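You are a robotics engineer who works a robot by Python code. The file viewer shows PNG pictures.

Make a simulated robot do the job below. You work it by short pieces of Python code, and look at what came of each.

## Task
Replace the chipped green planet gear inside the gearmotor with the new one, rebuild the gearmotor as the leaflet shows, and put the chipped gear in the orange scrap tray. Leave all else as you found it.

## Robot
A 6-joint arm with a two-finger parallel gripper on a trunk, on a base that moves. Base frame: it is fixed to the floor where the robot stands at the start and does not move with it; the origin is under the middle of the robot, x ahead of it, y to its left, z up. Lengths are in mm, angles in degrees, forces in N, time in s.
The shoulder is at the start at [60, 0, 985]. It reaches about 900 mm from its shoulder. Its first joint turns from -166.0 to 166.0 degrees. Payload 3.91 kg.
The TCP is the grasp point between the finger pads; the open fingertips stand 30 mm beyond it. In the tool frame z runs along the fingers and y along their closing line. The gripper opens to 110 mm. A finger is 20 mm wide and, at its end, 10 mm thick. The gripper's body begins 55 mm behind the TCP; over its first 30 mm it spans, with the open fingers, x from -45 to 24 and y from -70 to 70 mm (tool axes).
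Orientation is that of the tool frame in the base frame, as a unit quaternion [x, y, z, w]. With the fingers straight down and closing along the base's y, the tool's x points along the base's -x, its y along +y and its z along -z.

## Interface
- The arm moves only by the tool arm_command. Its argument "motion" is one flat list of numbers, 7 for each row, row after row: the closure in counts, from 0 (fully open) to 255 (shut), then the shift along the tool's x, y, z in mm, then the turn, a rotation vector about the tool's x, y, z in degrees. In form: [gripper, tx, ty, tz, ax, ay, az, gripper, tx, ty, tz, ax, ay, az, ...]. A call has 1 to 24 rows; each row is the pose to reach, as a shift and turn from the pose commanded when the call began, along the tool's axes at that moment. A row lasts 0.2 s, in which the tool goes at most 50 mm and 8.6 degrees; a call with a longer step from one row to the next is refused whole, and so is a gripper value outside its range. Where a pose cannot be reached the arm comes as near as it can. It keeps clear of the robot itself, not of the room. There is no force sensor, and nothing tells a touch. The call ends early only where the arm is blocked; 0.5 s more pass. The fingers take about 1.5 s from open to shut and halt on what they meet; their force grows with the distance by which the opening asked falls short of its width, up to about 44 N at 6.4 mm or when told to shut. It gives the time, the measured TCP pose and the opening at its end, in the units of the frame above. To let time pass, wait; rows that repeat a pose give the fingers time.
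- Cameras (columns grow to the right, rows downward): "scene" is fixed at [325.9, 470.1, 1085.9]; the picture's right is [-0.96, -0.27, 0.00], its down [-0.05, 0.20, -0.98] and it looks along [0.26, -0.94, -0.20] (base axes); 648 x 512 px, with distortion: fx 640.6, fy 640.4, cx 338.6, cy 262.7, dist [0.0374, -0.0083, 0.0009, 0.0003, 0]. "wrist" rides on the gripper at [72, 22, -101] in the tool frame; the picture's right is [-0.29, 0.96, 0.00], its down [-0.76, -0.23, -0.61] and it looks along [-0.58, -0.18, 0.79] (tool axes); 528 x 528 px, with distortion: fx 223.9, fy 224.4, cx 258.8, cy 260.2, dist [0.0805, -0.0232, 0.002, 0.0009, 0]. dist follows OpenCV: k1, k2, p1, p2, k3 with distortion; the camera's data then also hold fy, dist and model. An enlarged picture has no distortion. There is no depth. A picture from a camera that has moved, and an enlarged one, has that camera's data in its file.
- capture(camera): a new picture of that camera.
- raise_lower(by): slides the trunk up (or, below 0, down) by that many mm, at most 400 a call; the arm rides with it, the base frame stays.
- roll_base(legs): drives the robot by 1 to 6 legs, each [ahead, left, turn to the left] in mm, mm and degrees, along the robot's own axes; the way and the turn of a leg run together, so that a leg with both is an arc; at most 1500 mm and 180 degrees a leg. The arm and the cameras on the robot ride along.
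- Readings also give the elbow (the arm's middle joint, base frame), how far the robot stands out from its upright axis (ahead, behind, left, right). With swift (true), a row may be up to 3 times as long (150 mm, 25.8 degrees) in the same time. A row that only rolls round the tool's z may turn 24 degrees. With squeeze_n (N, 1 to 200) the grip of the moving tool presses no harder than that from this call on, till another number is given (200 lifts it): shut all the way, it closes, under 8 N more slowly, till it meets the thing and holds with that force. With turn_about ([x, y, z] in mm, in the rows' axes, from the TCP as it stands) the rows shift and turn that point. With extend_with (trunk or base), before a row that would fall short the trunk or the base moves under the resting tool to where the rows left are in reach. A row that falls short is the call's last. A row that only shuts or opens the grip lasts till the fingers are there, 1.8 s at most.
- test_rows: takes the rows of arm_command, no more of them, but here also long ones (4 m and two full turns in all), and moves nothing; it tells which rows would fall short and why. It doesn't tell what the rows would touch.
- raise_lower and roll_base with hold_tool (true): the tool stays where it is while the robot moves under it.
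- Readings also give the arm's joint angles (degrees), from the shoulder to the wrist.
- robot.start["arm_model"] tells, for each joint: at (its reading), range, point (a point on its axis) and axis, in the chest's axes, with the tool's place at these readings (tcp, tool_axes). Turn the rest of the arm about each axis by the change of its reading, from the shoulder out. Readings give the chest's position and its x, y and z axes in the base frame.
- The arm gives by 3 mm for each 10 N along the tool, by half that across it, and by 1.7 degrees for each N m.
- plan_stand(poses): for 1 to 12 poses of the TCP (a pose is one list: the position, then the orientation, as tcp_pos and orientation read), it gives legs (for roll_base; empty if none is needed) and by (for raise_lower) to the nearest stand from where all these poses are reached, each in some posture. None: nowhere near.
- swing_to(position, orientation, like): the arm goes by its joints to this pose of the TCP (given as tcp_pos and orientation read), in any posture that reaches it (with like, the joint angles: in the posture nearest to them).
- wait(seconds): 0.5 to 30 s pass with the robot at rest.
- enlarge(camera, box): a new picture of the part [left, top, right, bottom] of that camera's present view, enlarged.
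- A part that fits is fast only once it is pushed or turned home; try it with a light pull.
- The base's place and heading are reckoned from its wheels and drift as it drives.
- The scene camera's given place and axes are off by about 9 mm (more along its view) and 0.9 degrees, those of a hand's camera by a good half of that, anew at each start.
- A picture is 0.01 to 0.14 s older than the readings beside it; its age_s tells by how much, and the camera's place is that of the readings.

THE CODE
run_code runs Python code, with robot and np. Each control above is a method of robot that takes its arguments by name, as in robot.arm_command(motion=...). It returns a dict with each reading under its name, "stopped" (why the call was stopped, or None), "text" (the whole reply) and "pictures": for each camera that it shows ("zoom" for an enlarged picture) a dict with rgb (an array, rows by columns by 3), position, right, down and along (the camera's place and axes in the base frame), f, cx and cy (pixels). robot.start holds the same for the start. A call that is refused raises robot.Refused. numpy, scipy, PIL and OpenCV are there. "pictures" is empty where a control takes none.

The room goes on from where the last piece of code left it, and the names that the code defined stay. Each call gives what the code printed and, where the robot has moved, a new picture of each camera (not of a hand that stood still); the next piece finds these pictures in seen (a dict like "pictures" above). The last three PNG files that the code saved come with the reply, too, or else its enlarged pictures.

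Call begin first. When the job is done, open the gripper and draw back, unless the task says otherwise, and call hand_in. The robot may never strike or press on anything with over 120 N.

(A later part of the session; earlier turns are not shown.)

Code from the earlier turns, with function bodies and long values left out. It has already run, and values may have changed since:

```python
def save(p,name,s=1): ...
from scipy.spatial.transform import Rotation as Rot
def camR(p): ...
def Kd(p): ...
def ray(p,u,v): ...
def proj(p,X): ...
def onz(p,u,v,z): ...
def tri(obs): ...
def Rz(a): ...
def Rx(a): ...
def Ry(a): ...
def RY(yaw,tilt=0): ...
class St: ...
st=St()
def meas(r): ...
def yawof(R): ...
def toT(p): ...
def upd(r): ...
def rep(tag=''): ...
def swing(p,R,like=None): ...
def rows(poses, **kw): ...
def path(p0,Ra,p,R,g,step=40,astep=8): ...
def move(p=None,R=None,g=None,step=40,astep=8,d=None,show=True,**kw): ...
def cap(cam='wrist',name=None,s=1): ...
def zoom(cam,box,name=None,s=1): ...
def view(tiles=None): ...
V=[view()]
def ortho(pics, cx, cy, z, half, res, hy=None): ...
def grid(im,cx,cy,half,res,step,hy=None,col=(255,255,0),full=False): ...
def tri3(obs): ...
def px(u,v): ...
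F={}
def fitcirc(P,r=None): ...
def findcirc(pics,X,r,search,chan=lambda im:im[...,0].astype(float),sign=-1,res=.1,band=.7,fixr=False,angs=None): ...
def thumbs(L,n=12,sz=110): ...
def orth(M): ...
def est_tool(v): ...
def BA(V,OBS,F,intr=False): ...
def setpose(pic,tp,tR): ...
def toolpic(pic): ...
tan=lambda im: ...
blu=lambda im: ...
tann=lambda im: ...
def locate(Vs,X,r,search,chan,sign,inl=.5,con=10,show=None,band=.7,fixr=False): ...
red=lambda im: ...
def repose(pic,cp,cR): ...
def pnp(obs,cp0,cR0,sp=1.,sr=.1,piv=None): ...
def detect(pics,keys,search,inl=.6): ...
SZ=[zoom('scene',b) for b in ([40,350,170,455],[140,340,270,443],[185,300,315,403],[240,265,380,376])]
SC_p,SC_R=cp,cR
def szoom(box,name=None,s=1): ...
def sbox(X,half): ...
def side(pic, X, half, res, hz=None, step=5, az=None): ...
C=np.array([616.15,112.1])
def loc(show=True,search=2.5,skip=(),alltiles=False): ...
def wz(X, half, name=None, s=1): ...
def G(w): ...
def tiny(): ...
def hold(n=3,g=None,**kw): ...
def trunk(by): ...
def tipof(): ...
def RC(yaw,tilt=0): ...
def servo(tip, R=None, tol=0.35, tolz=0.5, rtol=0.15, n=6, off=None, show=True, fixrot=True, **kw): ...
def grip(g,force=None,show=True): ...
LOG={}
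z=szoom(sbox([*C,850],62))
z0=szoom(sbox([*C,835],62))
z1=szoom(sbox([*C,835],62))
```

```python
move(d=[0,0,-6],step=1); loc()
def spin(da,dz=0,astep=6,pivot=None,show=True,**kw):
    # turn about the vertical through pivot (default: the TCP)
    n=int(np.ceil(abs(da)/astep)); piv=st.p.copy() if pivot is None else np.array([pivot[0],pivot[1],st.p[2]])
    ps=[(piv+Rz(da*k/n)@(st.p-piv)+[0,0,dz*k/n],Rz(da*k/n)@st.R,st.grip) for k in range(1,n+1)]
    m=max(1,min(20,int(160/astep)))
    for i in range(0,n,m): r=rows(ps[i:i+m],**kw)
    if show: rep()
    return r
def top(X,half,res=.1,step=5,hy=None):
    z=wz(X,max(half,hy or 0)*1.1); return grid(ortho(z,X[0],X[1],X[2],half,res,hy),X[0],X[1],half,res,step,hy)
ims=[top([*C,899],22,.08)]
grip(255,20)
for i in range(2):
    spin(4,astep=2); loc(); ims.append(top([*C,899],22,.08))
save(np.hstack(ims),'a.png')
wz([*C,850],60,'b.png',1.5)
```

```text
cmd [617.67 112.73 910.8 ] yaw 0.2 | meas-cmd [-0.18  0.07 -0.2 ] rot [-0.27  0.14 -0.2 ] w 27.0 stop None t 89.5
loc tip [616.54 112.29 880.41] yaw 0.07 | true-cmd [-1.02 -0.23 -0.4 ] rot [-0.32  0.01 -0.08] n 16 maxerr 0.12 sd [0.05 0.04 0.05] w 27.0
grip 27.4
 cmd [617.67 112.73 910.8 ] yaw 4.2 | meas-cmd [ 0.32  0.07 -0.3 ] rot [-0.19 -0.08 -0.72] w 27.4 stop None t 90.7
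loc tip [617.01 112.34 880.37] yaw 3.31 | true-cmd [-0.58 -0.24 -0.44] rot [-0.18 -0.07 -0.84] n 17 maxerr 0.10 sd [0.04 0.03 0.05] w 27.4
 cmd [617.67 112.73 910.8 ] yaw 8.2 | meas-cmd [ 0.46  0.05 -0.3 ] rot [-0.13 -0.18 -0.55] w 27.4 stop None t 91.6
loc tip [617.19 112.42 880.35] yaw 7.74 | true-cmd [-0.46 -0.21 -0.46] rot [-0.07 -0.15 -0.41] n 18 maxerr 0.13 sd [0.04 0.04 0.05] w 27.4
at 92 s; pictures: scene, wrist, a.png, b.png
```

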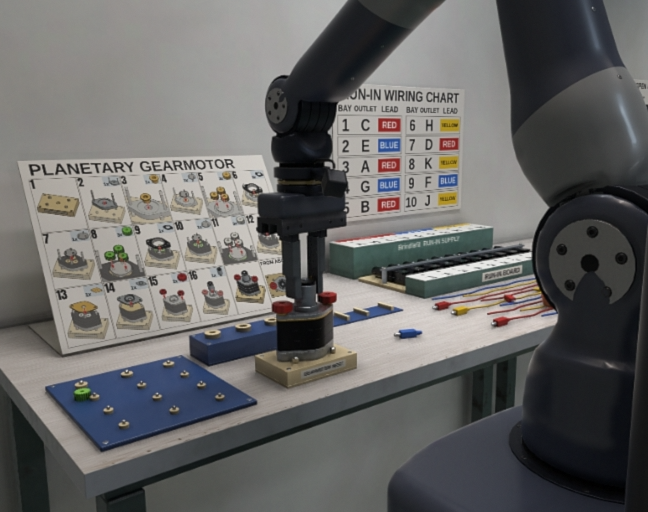

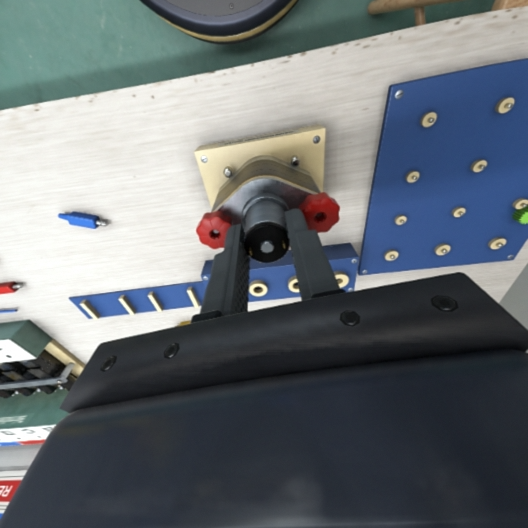

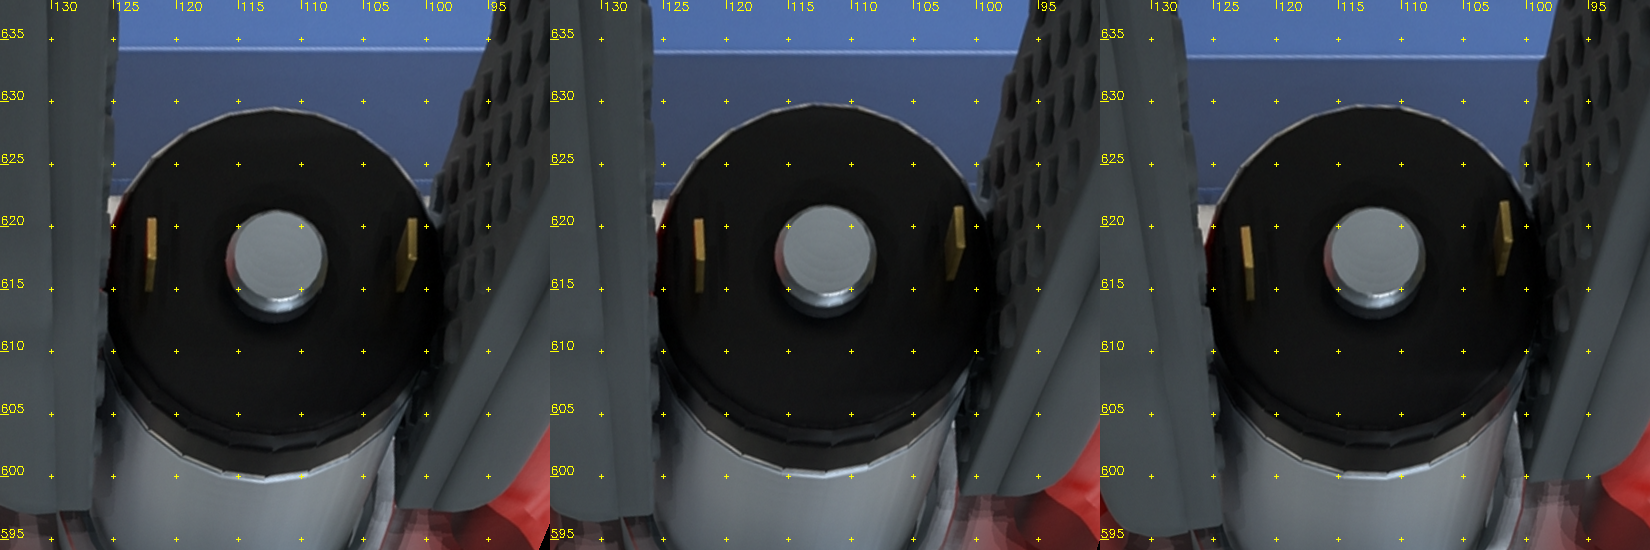

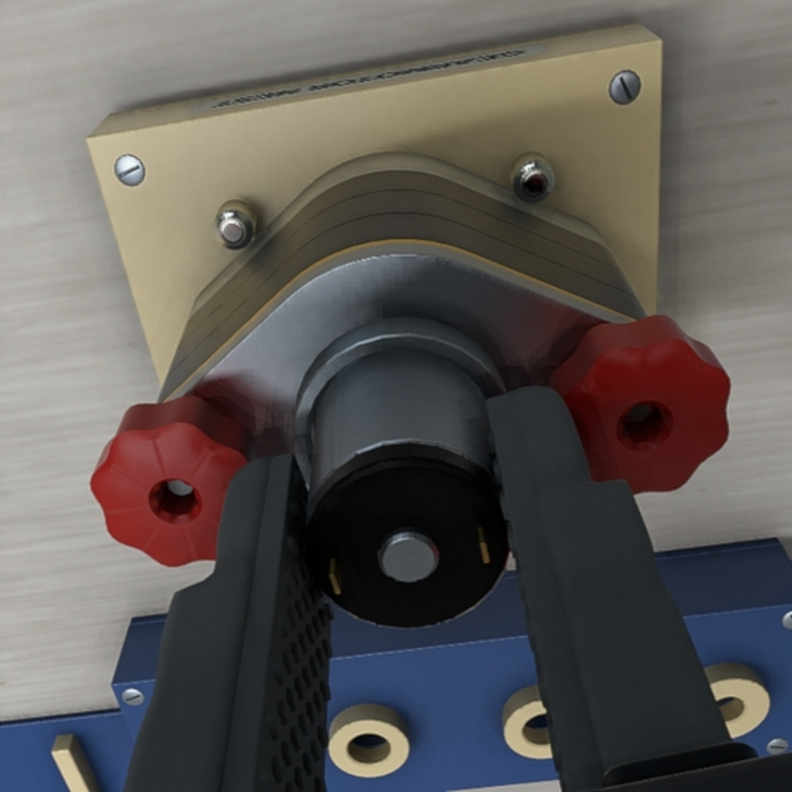

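```python
ims=[top([*C,875],26,.1,5,56)]
spin(8,astep=2); loc(); ims.append(top([*C,875],26,.1,5,56))
save(np.vstack(ims),'a.png')
z1=szoom(sbox([*C,850],62)); save(side(z1,[*C,850],45,.14,58,5),'b.png')
```

```text
cmd [617.67 112.73 910.8 ] yaw 16.2 | meas-cmd [-0.18  0.07 -0.2 ] rot [ 0.1  -0.08 -0.45] w 26.9 stop None t 92.7
loc tip [616.61 112.43 880.42] yaw 15.76 | true-cmd [-1.02 -0.27 -0.38] rot [ 0.08 -0.1  -0.39] n 19 maxerr 0.11 sd [0.04 0.03 0.05] w 26.9
at 93 s; pictures: scene, wrist, a.png, b.png
```

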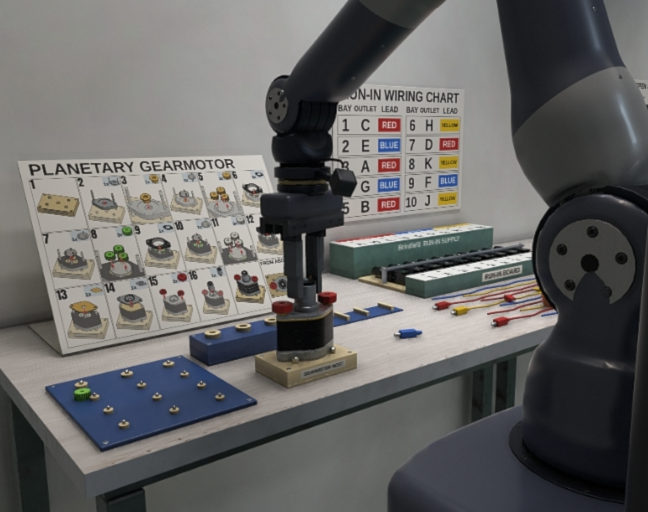

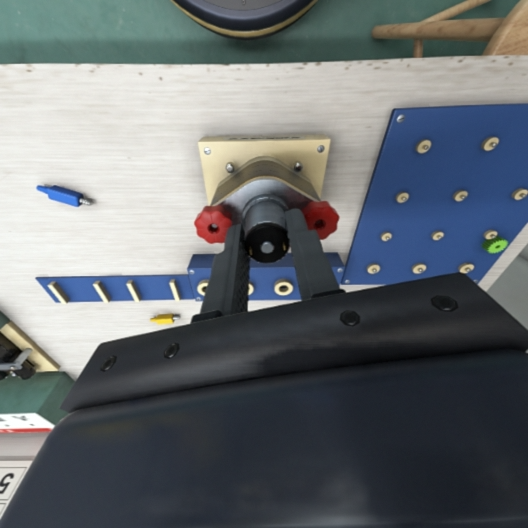

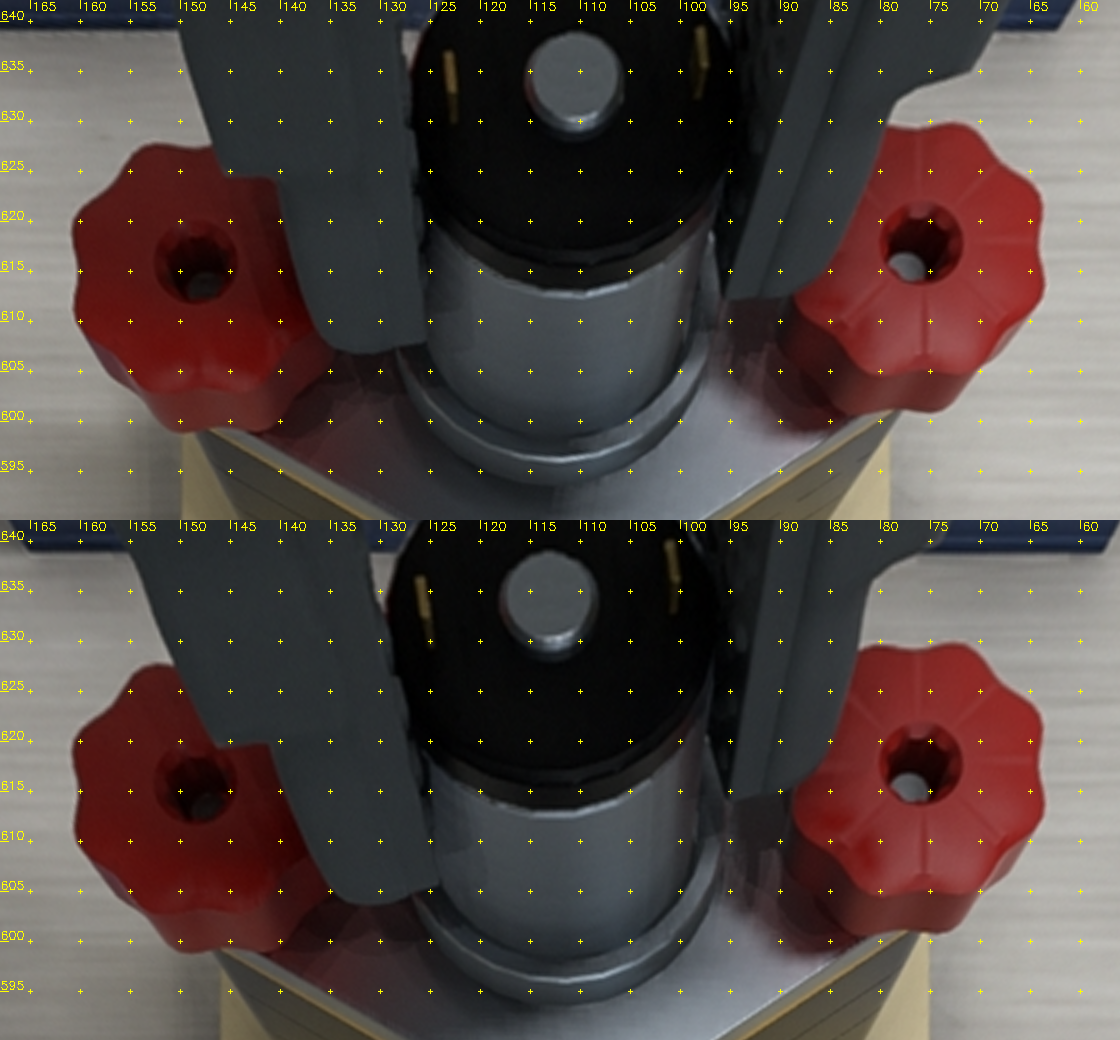

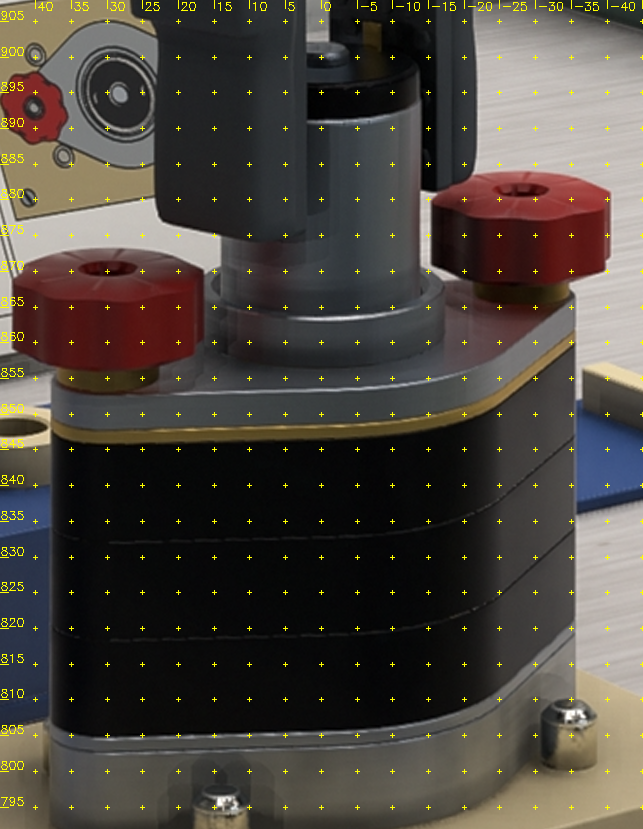

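```python
print(st.p, yawof(st.R), st.w)
a=szoom([190,265,245,320]); b=szoom([110,280,200,340])
save(a,'a.png',1.6); save(b,'b.png',1.6)
```

```text
[617.67 112.73 910.8 ] 16.150519870506173 26.9
at 93 s; pictures: a.png, b.png
```

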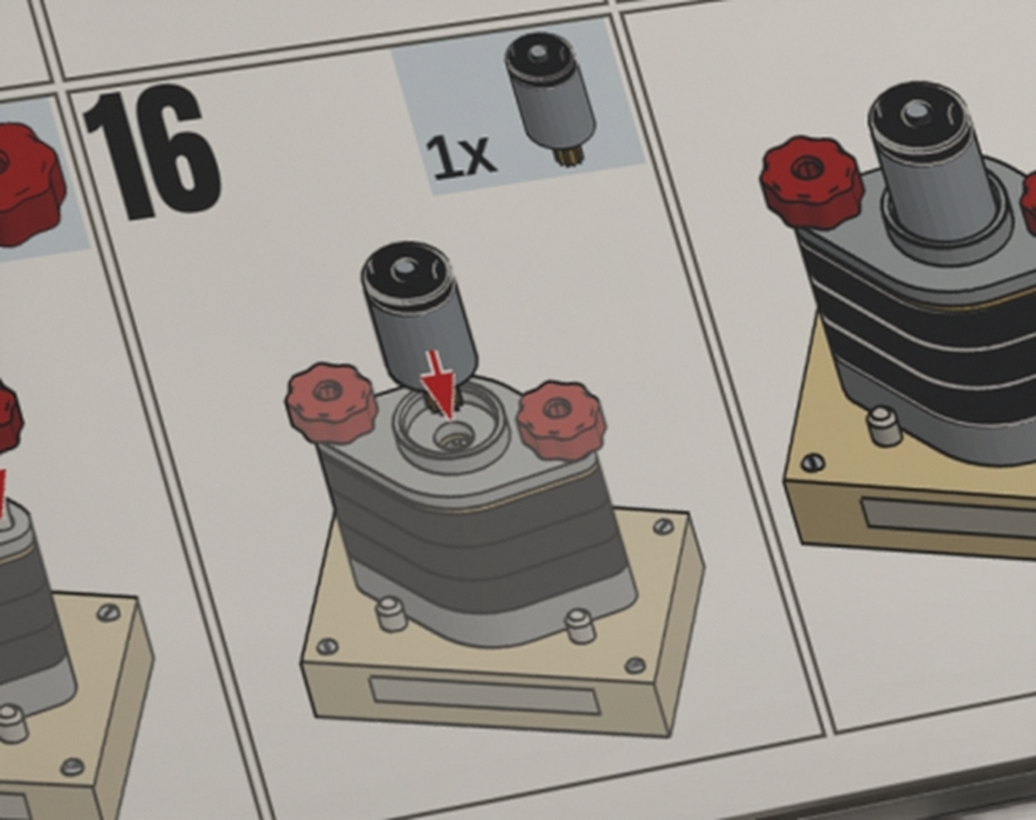

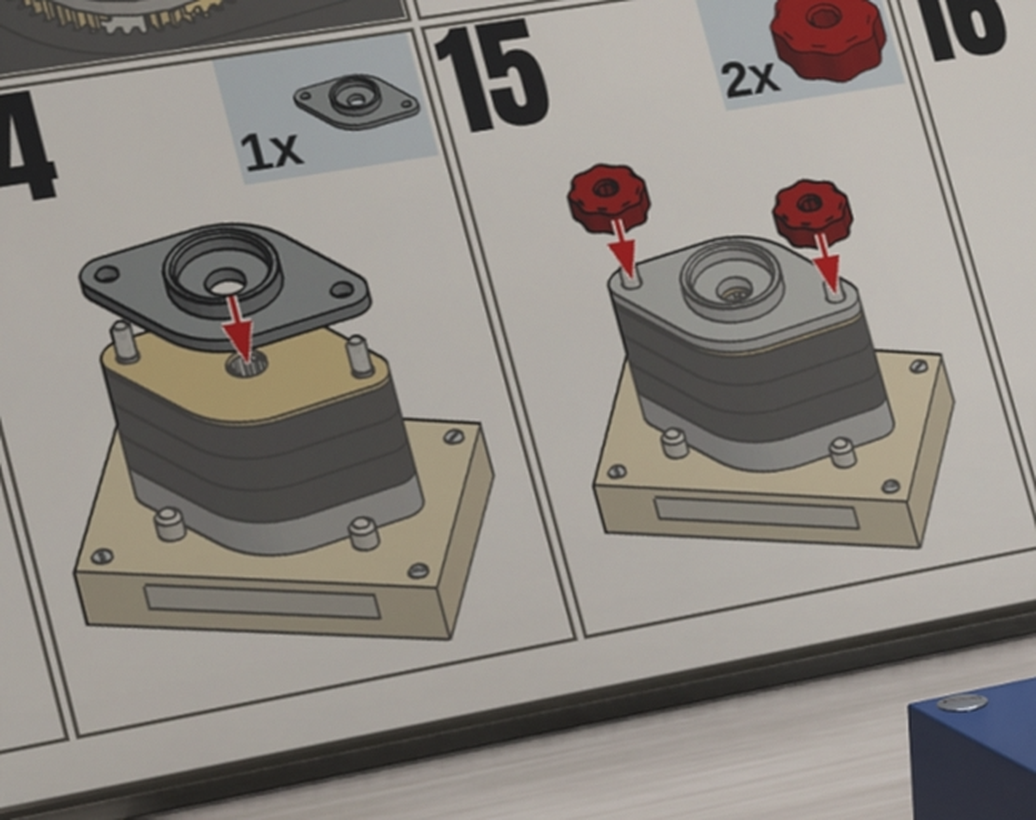

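```python
grip(G(36)); move(R=0,show=False); loc()
ims=[top([*C,899],22,.08)]
move(d=[0,0,30]); move(d=[25,0,0]); loc(); ims.append(top([*C,899],22,.08))
save(np.hstack(ims),'a.png')
save(top([*C,875],32,.1,5,56),'b.png')
```

```text
grip 36.2
loc tip [616.97 111.71 880.55] yaw -0.07 | true-cmd [-0.73 -1.14 -0.26] rot [ 0.22 -0.06 -0.07] n 16 maxerr 0.12 sd [0.05 0.04 0.05] w 36.2
 cmd [617.67 112.73 940.8 ] yaw -0.0 | meas-cmd [-1.11 -1.02  0.9 ] rot [ 0.15 -0.07  0.06] w 36.2 stop None t 95.1
 cmd [642.67 112.73 940.8 ] yaw -0.0 | meas-cmd [-1.02  1.3   1.5 ] rot [0.22 0.07 0.06] w 36.2 stop None t 95.7
loc tip [640.78 112.48 911.21] yaw 0.03 | true-cmd [-1.87 -0.36  0.41] rot [0.2  0.04 0.04] n 17 maxerr 0.07 sd [0.06 0.04 0.05] w 36.2
at 96 s; pictures: scene, wrist, a.png, b.png
```

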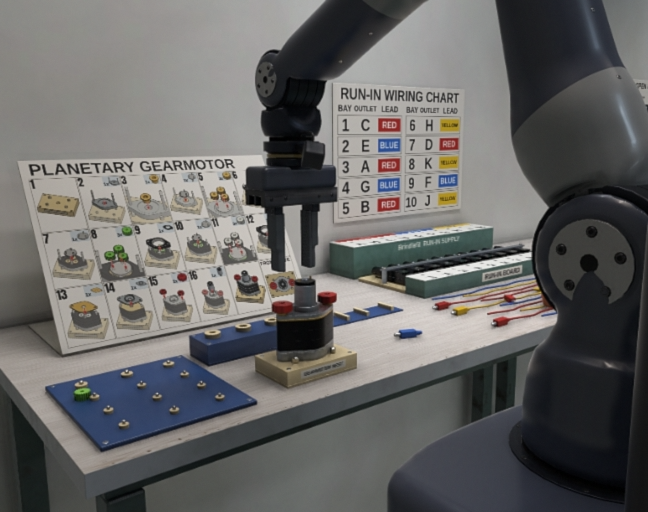

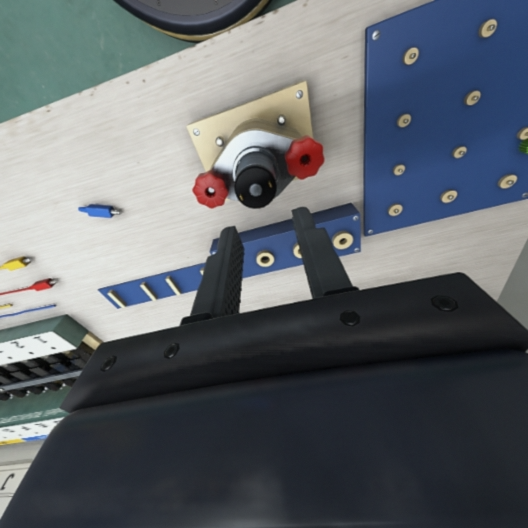

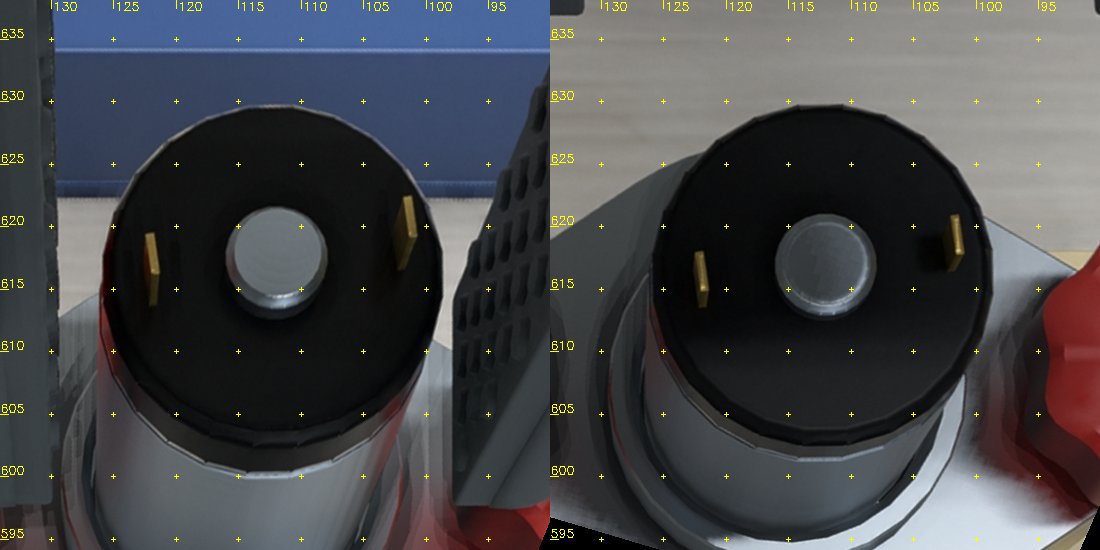

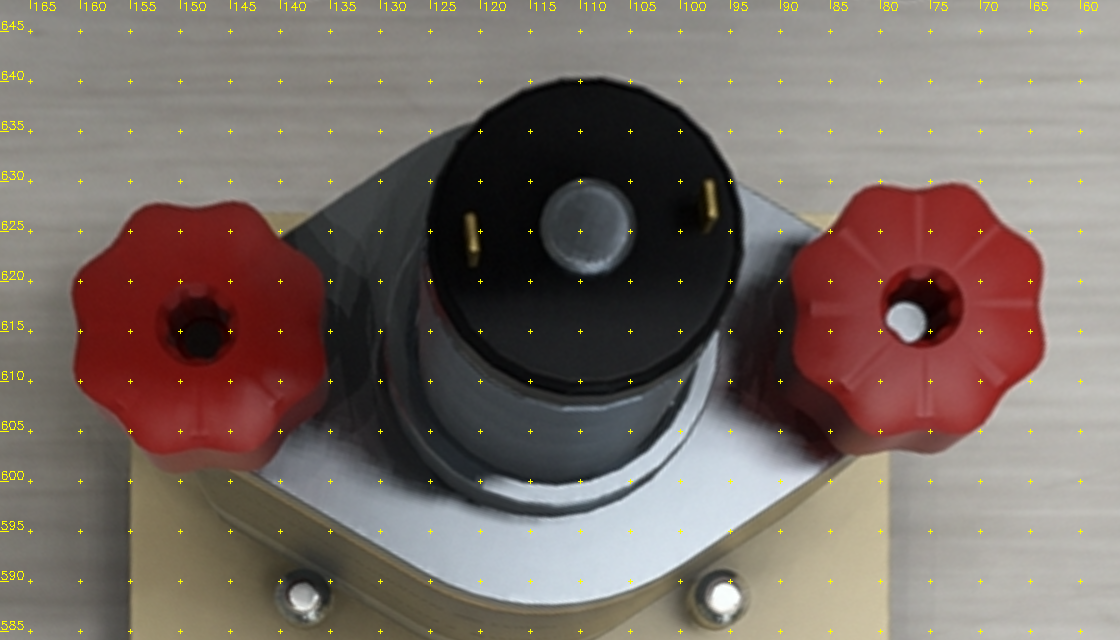

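```python
def servo2(*a,**k):
    k.setdefault('rtol',.5); return servo(*a,**k)
C1=np.array([616.4,112.1])
move([C1[0]+.8,C1[1]+.4,935],8,step=15,show=False); move(d=[0,0,-24],step=8,show=False); servo2([*C1,881],8,tol=.45)
grip(255,200); loc()
move(d=[0,0,3],step=1,show=False); loc()
def sv(zc=850,hw=45,hz=58,res=.16): return side(szoom(sbox([*C,zc],hz*1.07)),[*C,zc],hw,res,hz,5)
ims=[sv()]; tops=[top([*C1,900],18,.08)]
for da in (10,-15):
    spin(da,astep=2,show=False); loc(); ims.append(sv()); tops.append(top([*C1,900],18,.08))
save(np.hstack(ims),'a.png'); save(np.hstack(tops),'b.png')
```

```text
servo it 1 at [616.48 112.1  880.84] err [ 0.08 -0.   -0.16] rot [ 0.14  0.14 -0.1 ] n 17 sd [0.05 0.03 0.05] true-cmd [-0.82 -0.63  0.39] w 36.2
grip 26.9
loc tip [616.47 112.27 880.56] yaw 7.88 | true-cmd [-0.85 -0.44  0.11] rot [ 0.11  0.13 -0.12] n 19 maxerr 0.09 sd [0.04 0.03 0.05] w 26.9
loc tip [616.08 112.1  880.99] yaw 7.84 | true-cmd [-1.3  -0.56 -2.46] rot [ 0.03 -0.01 -0.16] n 19 maxerr 0.10 sd [0.04 0.03 0.05] w 26.9
loc tip [616.89 112.31 881.19] yaw 17.57 | true-cmd [-0.36 -0.32 -2.26] rot [-0.06  0.24 -0.43] n 19 maxerr 0.10 sd [0.04 0.03 0.04] w 26.9
loc tip [616.39 112.24 882.12] yaw 3.57 | true-cmd [-1.01 -0.36 -1.33] rot [-0.09 -0.05  0.57] n 17 maxerr 0.12 sd [0.05 0.03 0.05] w 26.9
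at 104 s; pictures: scene, wrist, a.png, b.png
```

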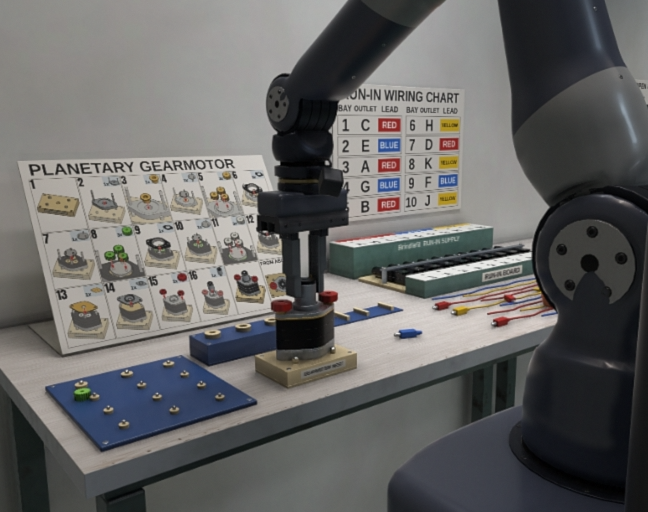

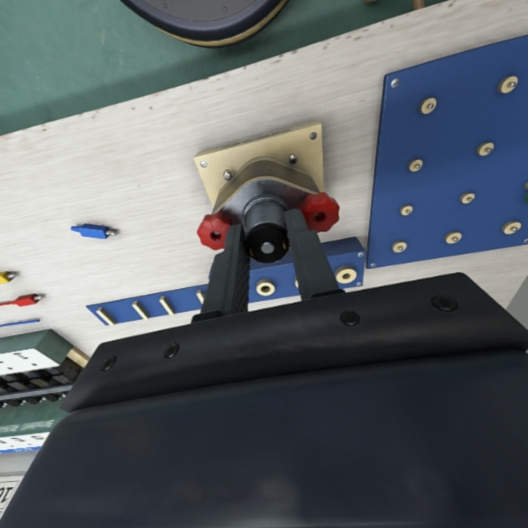

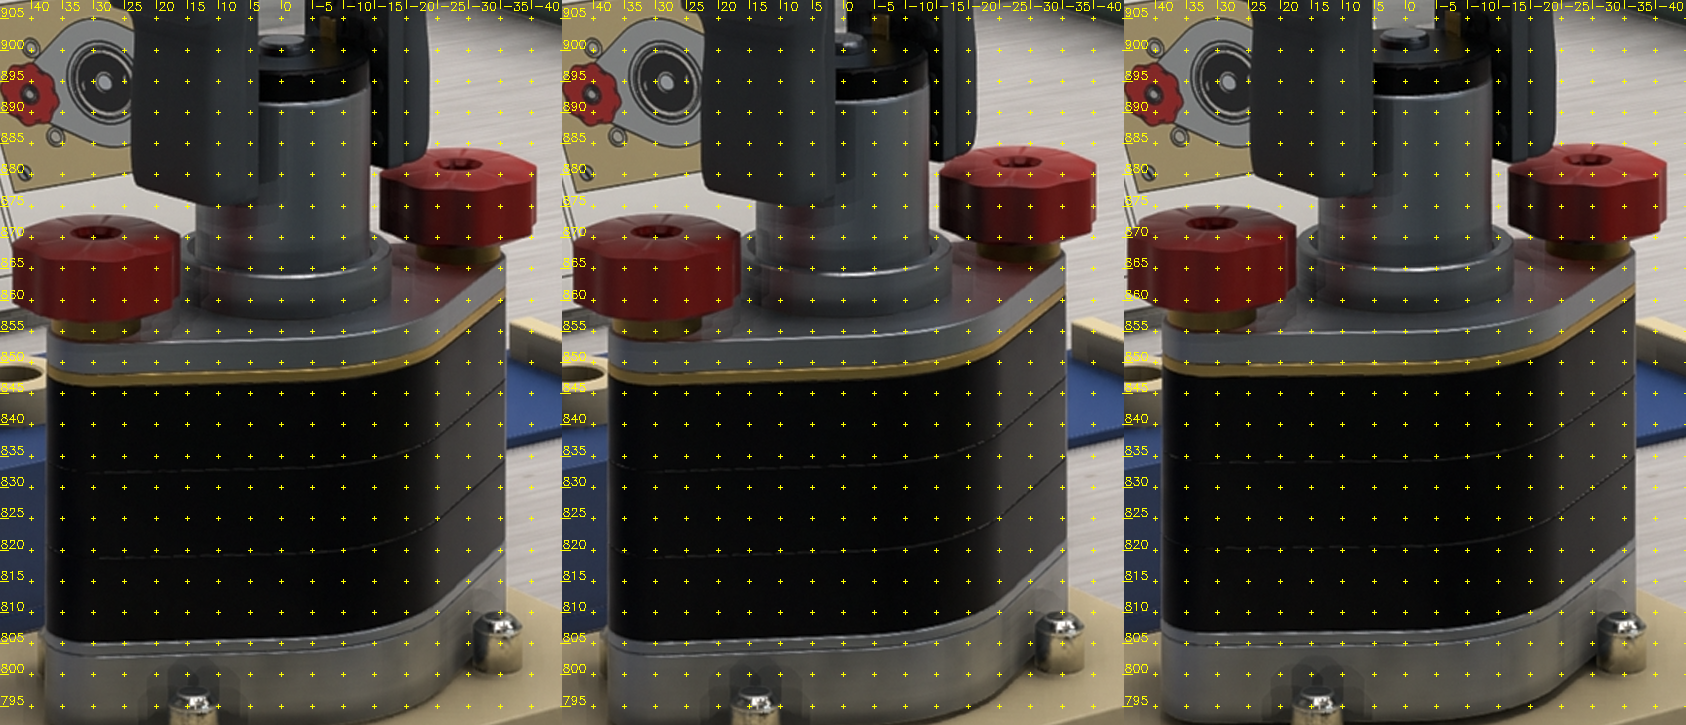

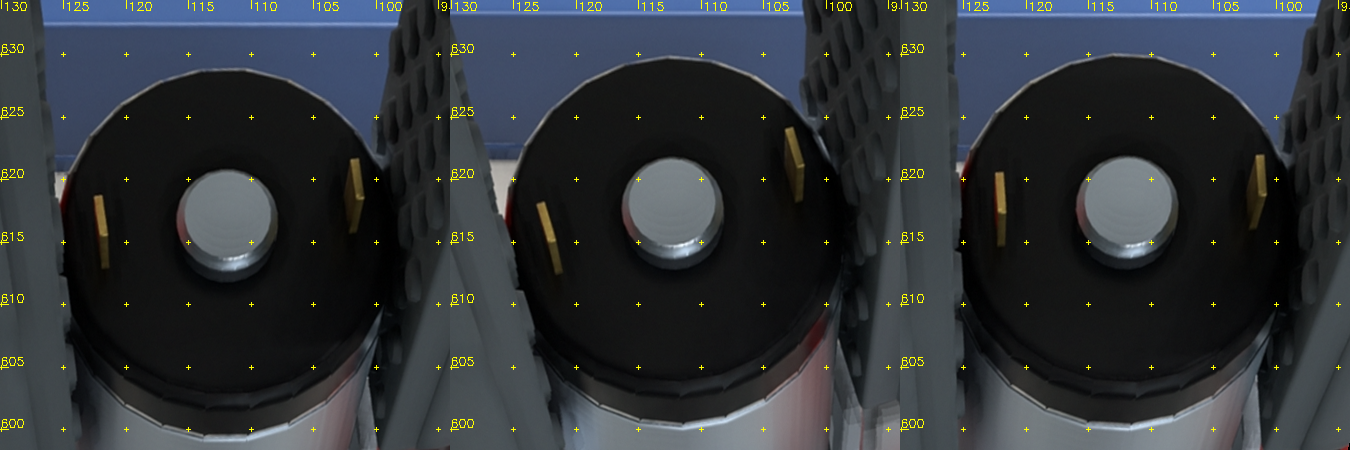

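```python
move(d=[0,0,1],show=False)
ims=[]
for i in range(5):
    spin(20,astep=4,pivot=st.p[:2]+(st.R@np.zeros(3))[:2],show=False); loc()
    e=Rot.from_matrix(st.tR@st.R.T).as_rotvec(degrees=True)[2]
    ims.append(side(szoom(sbox([*C,850],62)),[*C,850],26,.16,58,5))
    if abs(e)>1.0: print('stiff'); break
save(np.hstack(ims),'a.png'); save(top([*C1,900],18,.08),'b.png')
```

```text
loc tip [616.3  111.74 882.74] yaw 22.25 | true-cmd [-0.96 -0.9  -1.71] rot [-0.02  0.23 -0.75] n 17 maxerr 0.09 sd [0.05 0.03 0.04] w 26.8
loc tip [616.67 112.08 884.37] yaw 43.06 | true-cmd [-0.76 -0.48 -0.08] rot [-0.18 -0.09  0.06] n 18 maxerr 0.12 sd [0.05 0.04 0.05] w 26.8
loc tip [616.4  111.79 884.04] yaw 63.16 | true-cmd [-1.   -0.7  -0.41] rot [-0.32 -0.04  0.16] n 13 maxerr 0.10 sd [0.06 0.05 0.05] w 26.8
loc tip [615.93 111.71 884.37] yaw 83.10 | true-cmd [-1.5  -0.9  -0.08] rot [-0.08 -0.1   0.1 ] n 13 maxerr 0.10 sd [0.06 0.05 0.07] w 26.8
loc tip [616.1  111.78 884.78] yaw 102.86 | true-cmd [-1.24 -0.75  0.33] rot [-0.24  0.07 -0.14] n 13 maxerr 0.11 sd [0.05 0.04 0.06] w 26.8
at 111 s; pictures: scene, wrist, a.png, b.png
```

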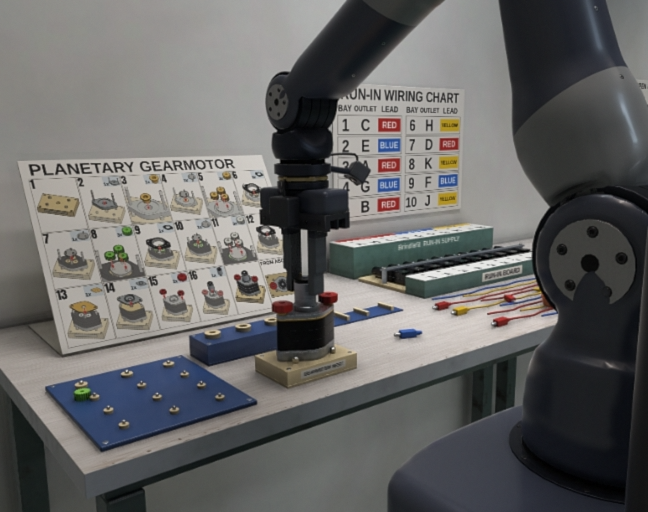

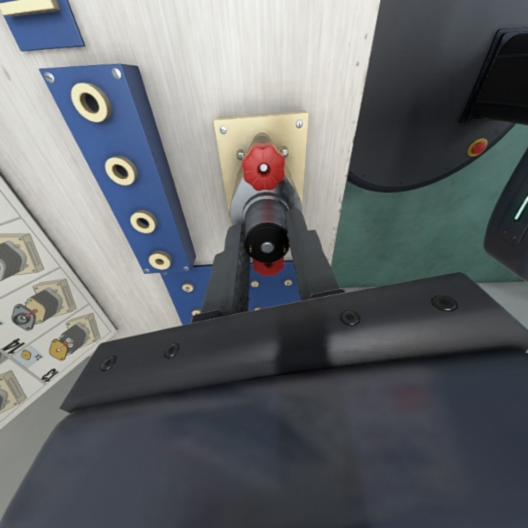

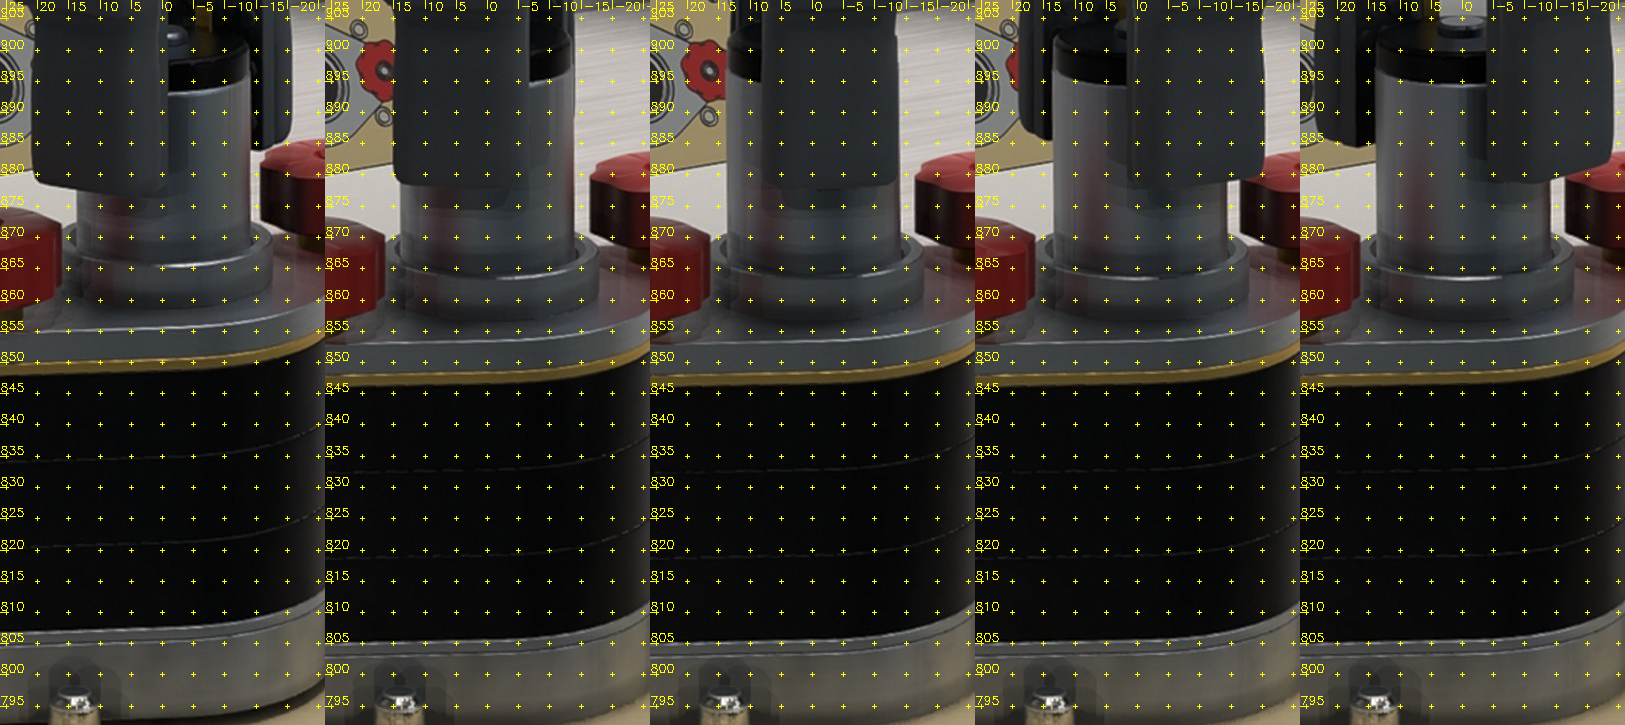

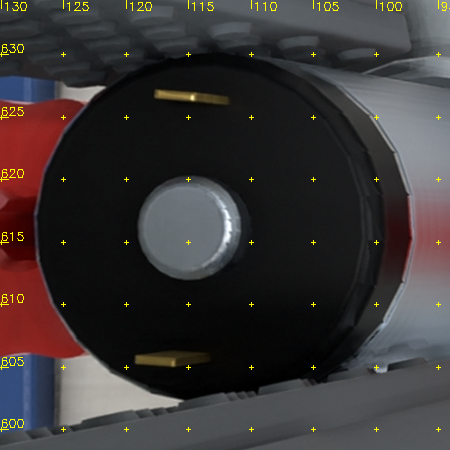

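```python
move(d=[0,0,6],step=2,show=False); loc()
s1=sv()
move(d=[0,0,40],step=5,show=False); loc()
z=szoom(sbox([*C,905],50)); save(np.hstack([s1,side(z,[*C,905],30,.12,43.5,5)]),'a.png')
save(top([*C,861],26,.07,5),'b.png')
```

```text
loc tip [615.45 111.8  890.81] yaw 102.94 | true-cmd [-1.87 -0.72  0.36] rot [-0.25  0.12 -0.06] n 15 maxerr 0.10 sd [0.05 0.04 0.06] w 26.8
loc tip [616.51 112.08 931.2 ] yaw 102.94 | true-cmd [-0.82 -0.42  0.75] rot [-0.28  0.08 -0.06] n 17 maxerr 0.13 sd [0.07 0.06 0.07] w 26.8
at 114 s; pictures: scene, wrist, a.png, b.png
```

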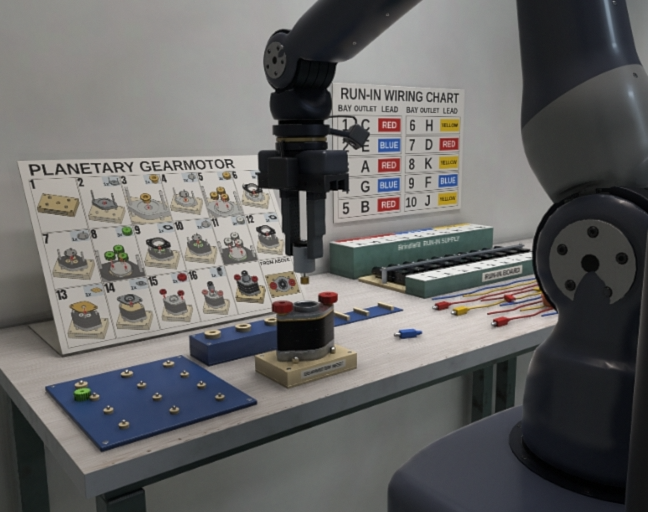

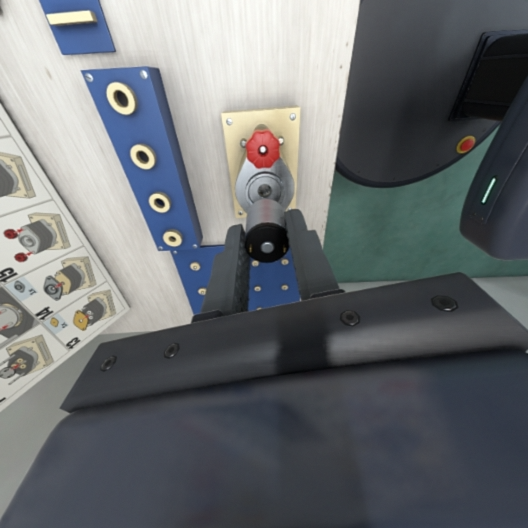

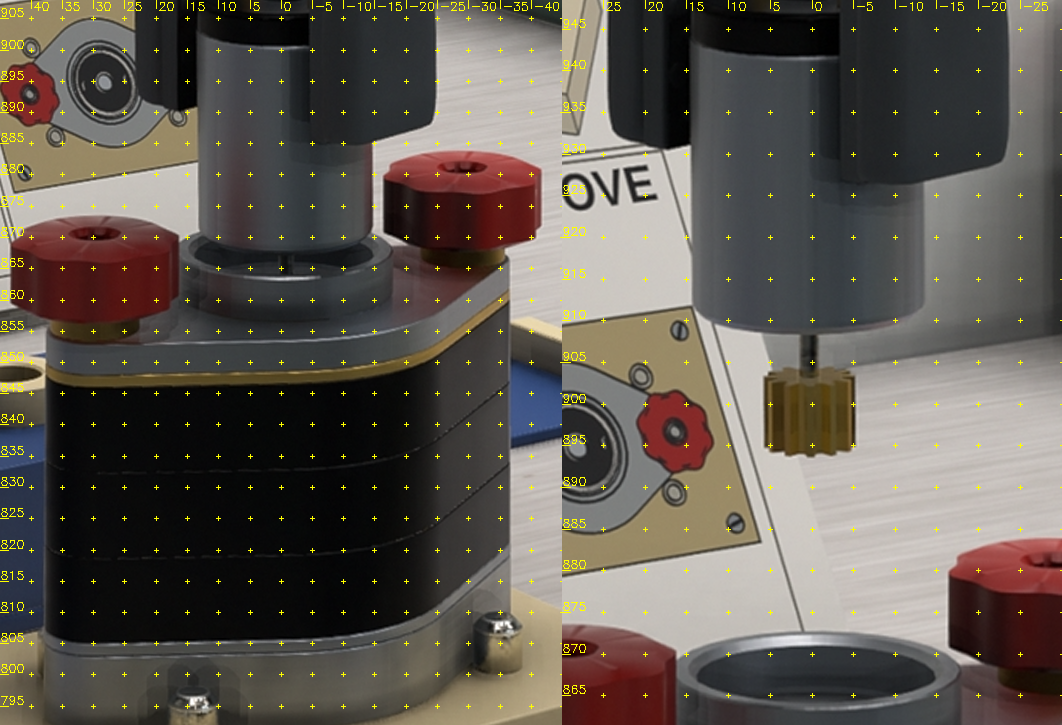

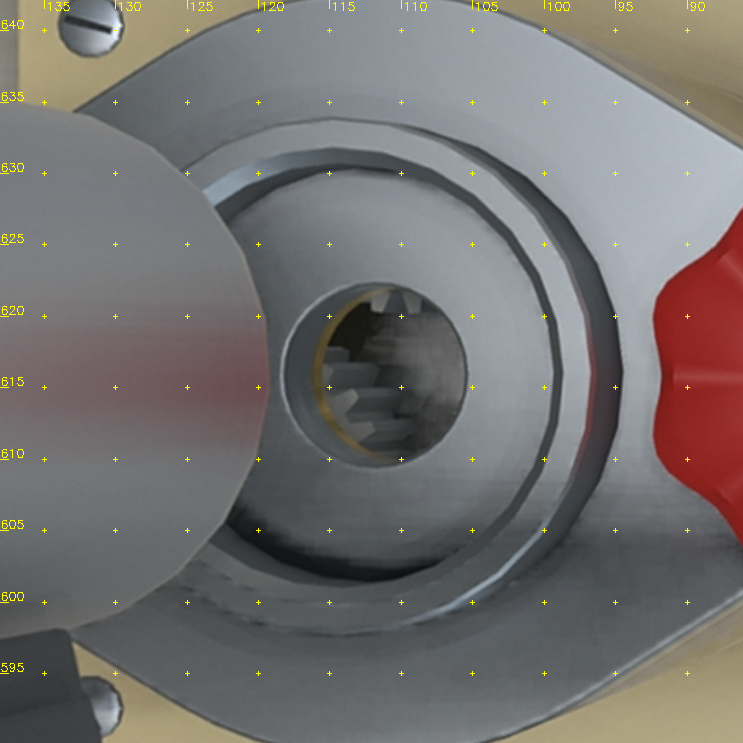

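```python
for k in ['s0','s1','s2','s3']:
    rr=[]
    for v in V:
        for r0 in (4.4,5.2,6.0):
            o=findcirc(v['T'],F[k]['X'],r0,0,red,1,band=.6)
            if o and o['inl']>.8 and o['con']>40: rr.append(o['r'])
    print(k,np.median(rr),len(rr))
def hz(X,half):
    # enlarged wrist picture round a tool-frame point, posed in the tool frame
    c=toolpic(V[0]['cap']); uv=proj(c,X)[0]; d=(np.array(X)-c['position'])@c['along']; h=max(half*224/d*1.15,30)
    u=np.clip(uv[0],h,528-h); v=np.clip(uv[1],h,528-h)
    return toolpic(zoom('wrist',[u-h,v-h,u+h,v+h]))
FLIP=np.diag([-1.,1,-1])
def flip(p):
    # tool frame -> 'hand frame' with z up from the fingertip plane, axes as the bench's at yaw 0
    q=dict(p); q['position']=FLIP@(p['position']-np.array([0,0,30.]))
    for k in('right','down','along'): q[k]=FLIP@p[k]
    return q
def hpic(X,half): return flip(hz(FLIP@np.array(X,float)+[0,0,30],half))
def hoff(X): return FLIP@np.array(X,float)+[0,0,30]
def htop(X,half,res=.06,step=5,hy=None,pic=None):
    pic=pic or hpic(X,max(half,hy or 0)*1.1); return grid(ortho(pic,X[0],X[1],X[2],half,res,hy),X[0],X[1],half,res,step,hy)
save(htop([0,0,18.7],22),'a.png')
```

```text
s0 4.523032792523337 18
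s1 5.892281932126932 16
s2 5.888850317751399 14
s3 5.882495290866734 11
at 114 s; pictures: a.png
```

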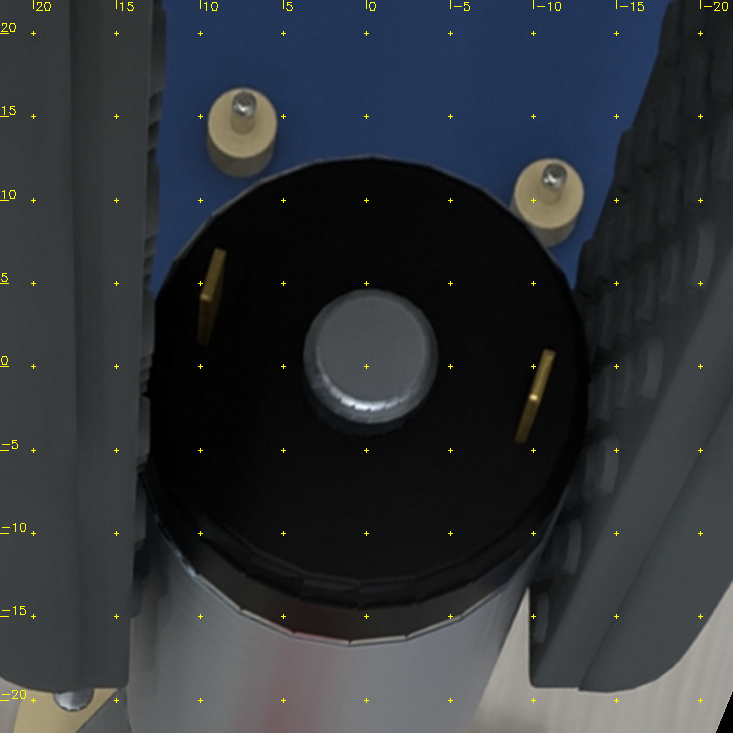

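```python
def lat(P,X):
    # lateral place of point P in side() pictures made for X
    d=np.array(X,float)-SC_p; d[2]=0; d/=np.linalg.norm(d); l=np.array([-d[1],d[0],0]); w=np.array(P)-SC_p
    Q=SC_p+w*((np.array(X)-SC_p)@d)/(w@d); return round(float((Q-X)@l),2),round(float(Q[2]),2)
print(lat(st.tp+st.tR@hoff([0,0,-32]),np.array([*C,905])))
S3=F['s3']['X']
move([S3[0]+.8,S3[1]+.4,st.p[2]],17,show=False)
move([S3[0]+.8,S3[1]+.4,S3[2]+36.2+30+6],step=15,show=False)
PIN=hoff([0,0,-36.2])
servo2(S3+[0,0,4],17,off=PIN,tol=.5)
print(lat(st.tp+st.tR@hoff([0,0,-32]),S3))
X=S3+[0,0,15]; save(side(szoom(sbox(X,25)),X,22,.06,25,2),'a.png')
```

```text
(0.05, 899.28)
servo it 3 at [736.31  42.   819.45] err [ 0.13  0.03 -0.09] rot [0.05 0.08 0.01] n 9 sd [0.05 0.03 0.08] true-cmd [-0.78 -0.5   0.33] w 26.8
(0.1, 823.68)
at 119 s; pictures: scene, wrist, a.png
```

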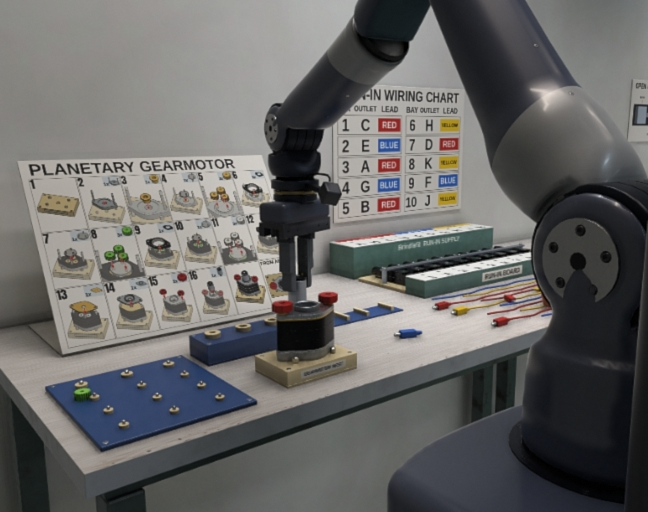

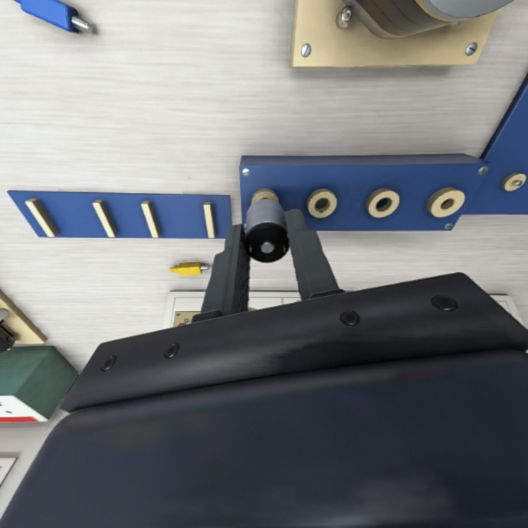

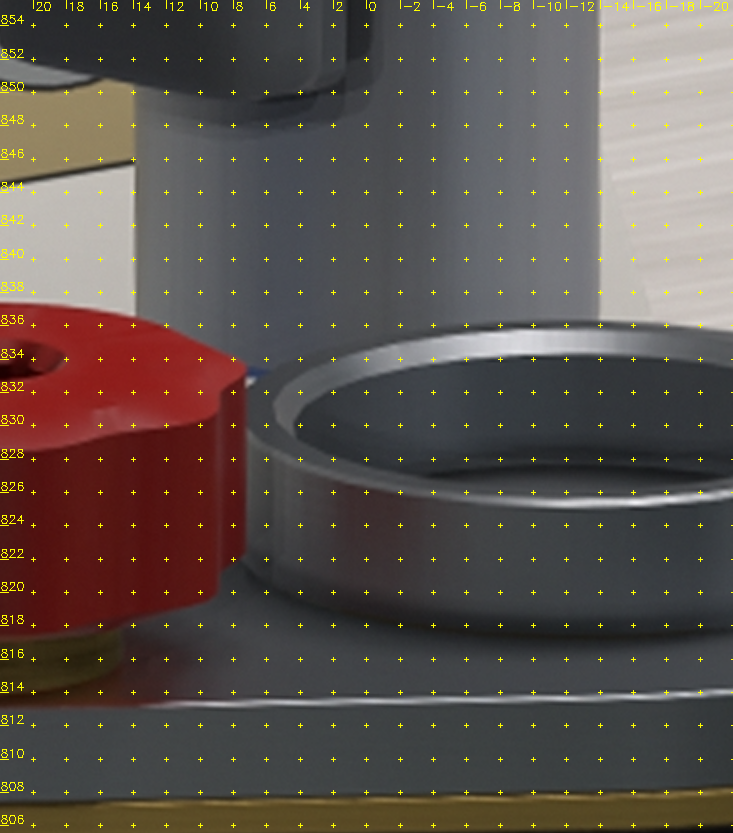

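```python
def pt(off): return st.tp+st.tR@np.array(off,float)
def down(dz,off=None,step=1.5,**kw):
    move(d=[0,0,-dz],step=step,show=False); loc(False,**kw)
    off=np.array([0,0,30.]) if off is None else off
    print(f"down {dz}: at {pt(off)} true-cmd {st.tp-st.p} rot {Rot.from_matrix(st.tR@st.R.T).as_rotvec(degrees=True)} n {len(st.ob)} w {st.w}")
    return pt(off)
def wiggle(r=.7,n=8,turns=1,off=None,yaw=0,**kw):
    p0=st.p.copy(); R1=st.R.copy()
    ps=[(p0+r*np.array([np.cos(a),np.sin(a),0]),Rz(yaw*np.sin(2*a))@R1,st.grip) for a in np.arange(n*turns+1)*2*np.pi/n]+[(p0,R1,st.grip)]
    rows(ps); return down(0,off,**kw)
servo2(S3+[0,0,1.0],17,off=PIN,tol=.2,tolz=.6,n=10)
down(3.5,PIN,step=3.5)
tiny()
```

```text
servo it 10 at [736.3   41.25 817.26] err [ 0.13 -0.72  0.72] rot [0.05 0.06 0.01] n 9 sd [0.05 0.03 0.07] true-cmd [-0.43 -1.03  0.24] w 26.8
down 3.5: at [736.18  41.38 813.84] true-cmd [-0.52 -0.9   0.32] rot [0.05 0.09 0.01] n 9 w 26.8
at 126 s; pictures: scene, wrist, t.png
```

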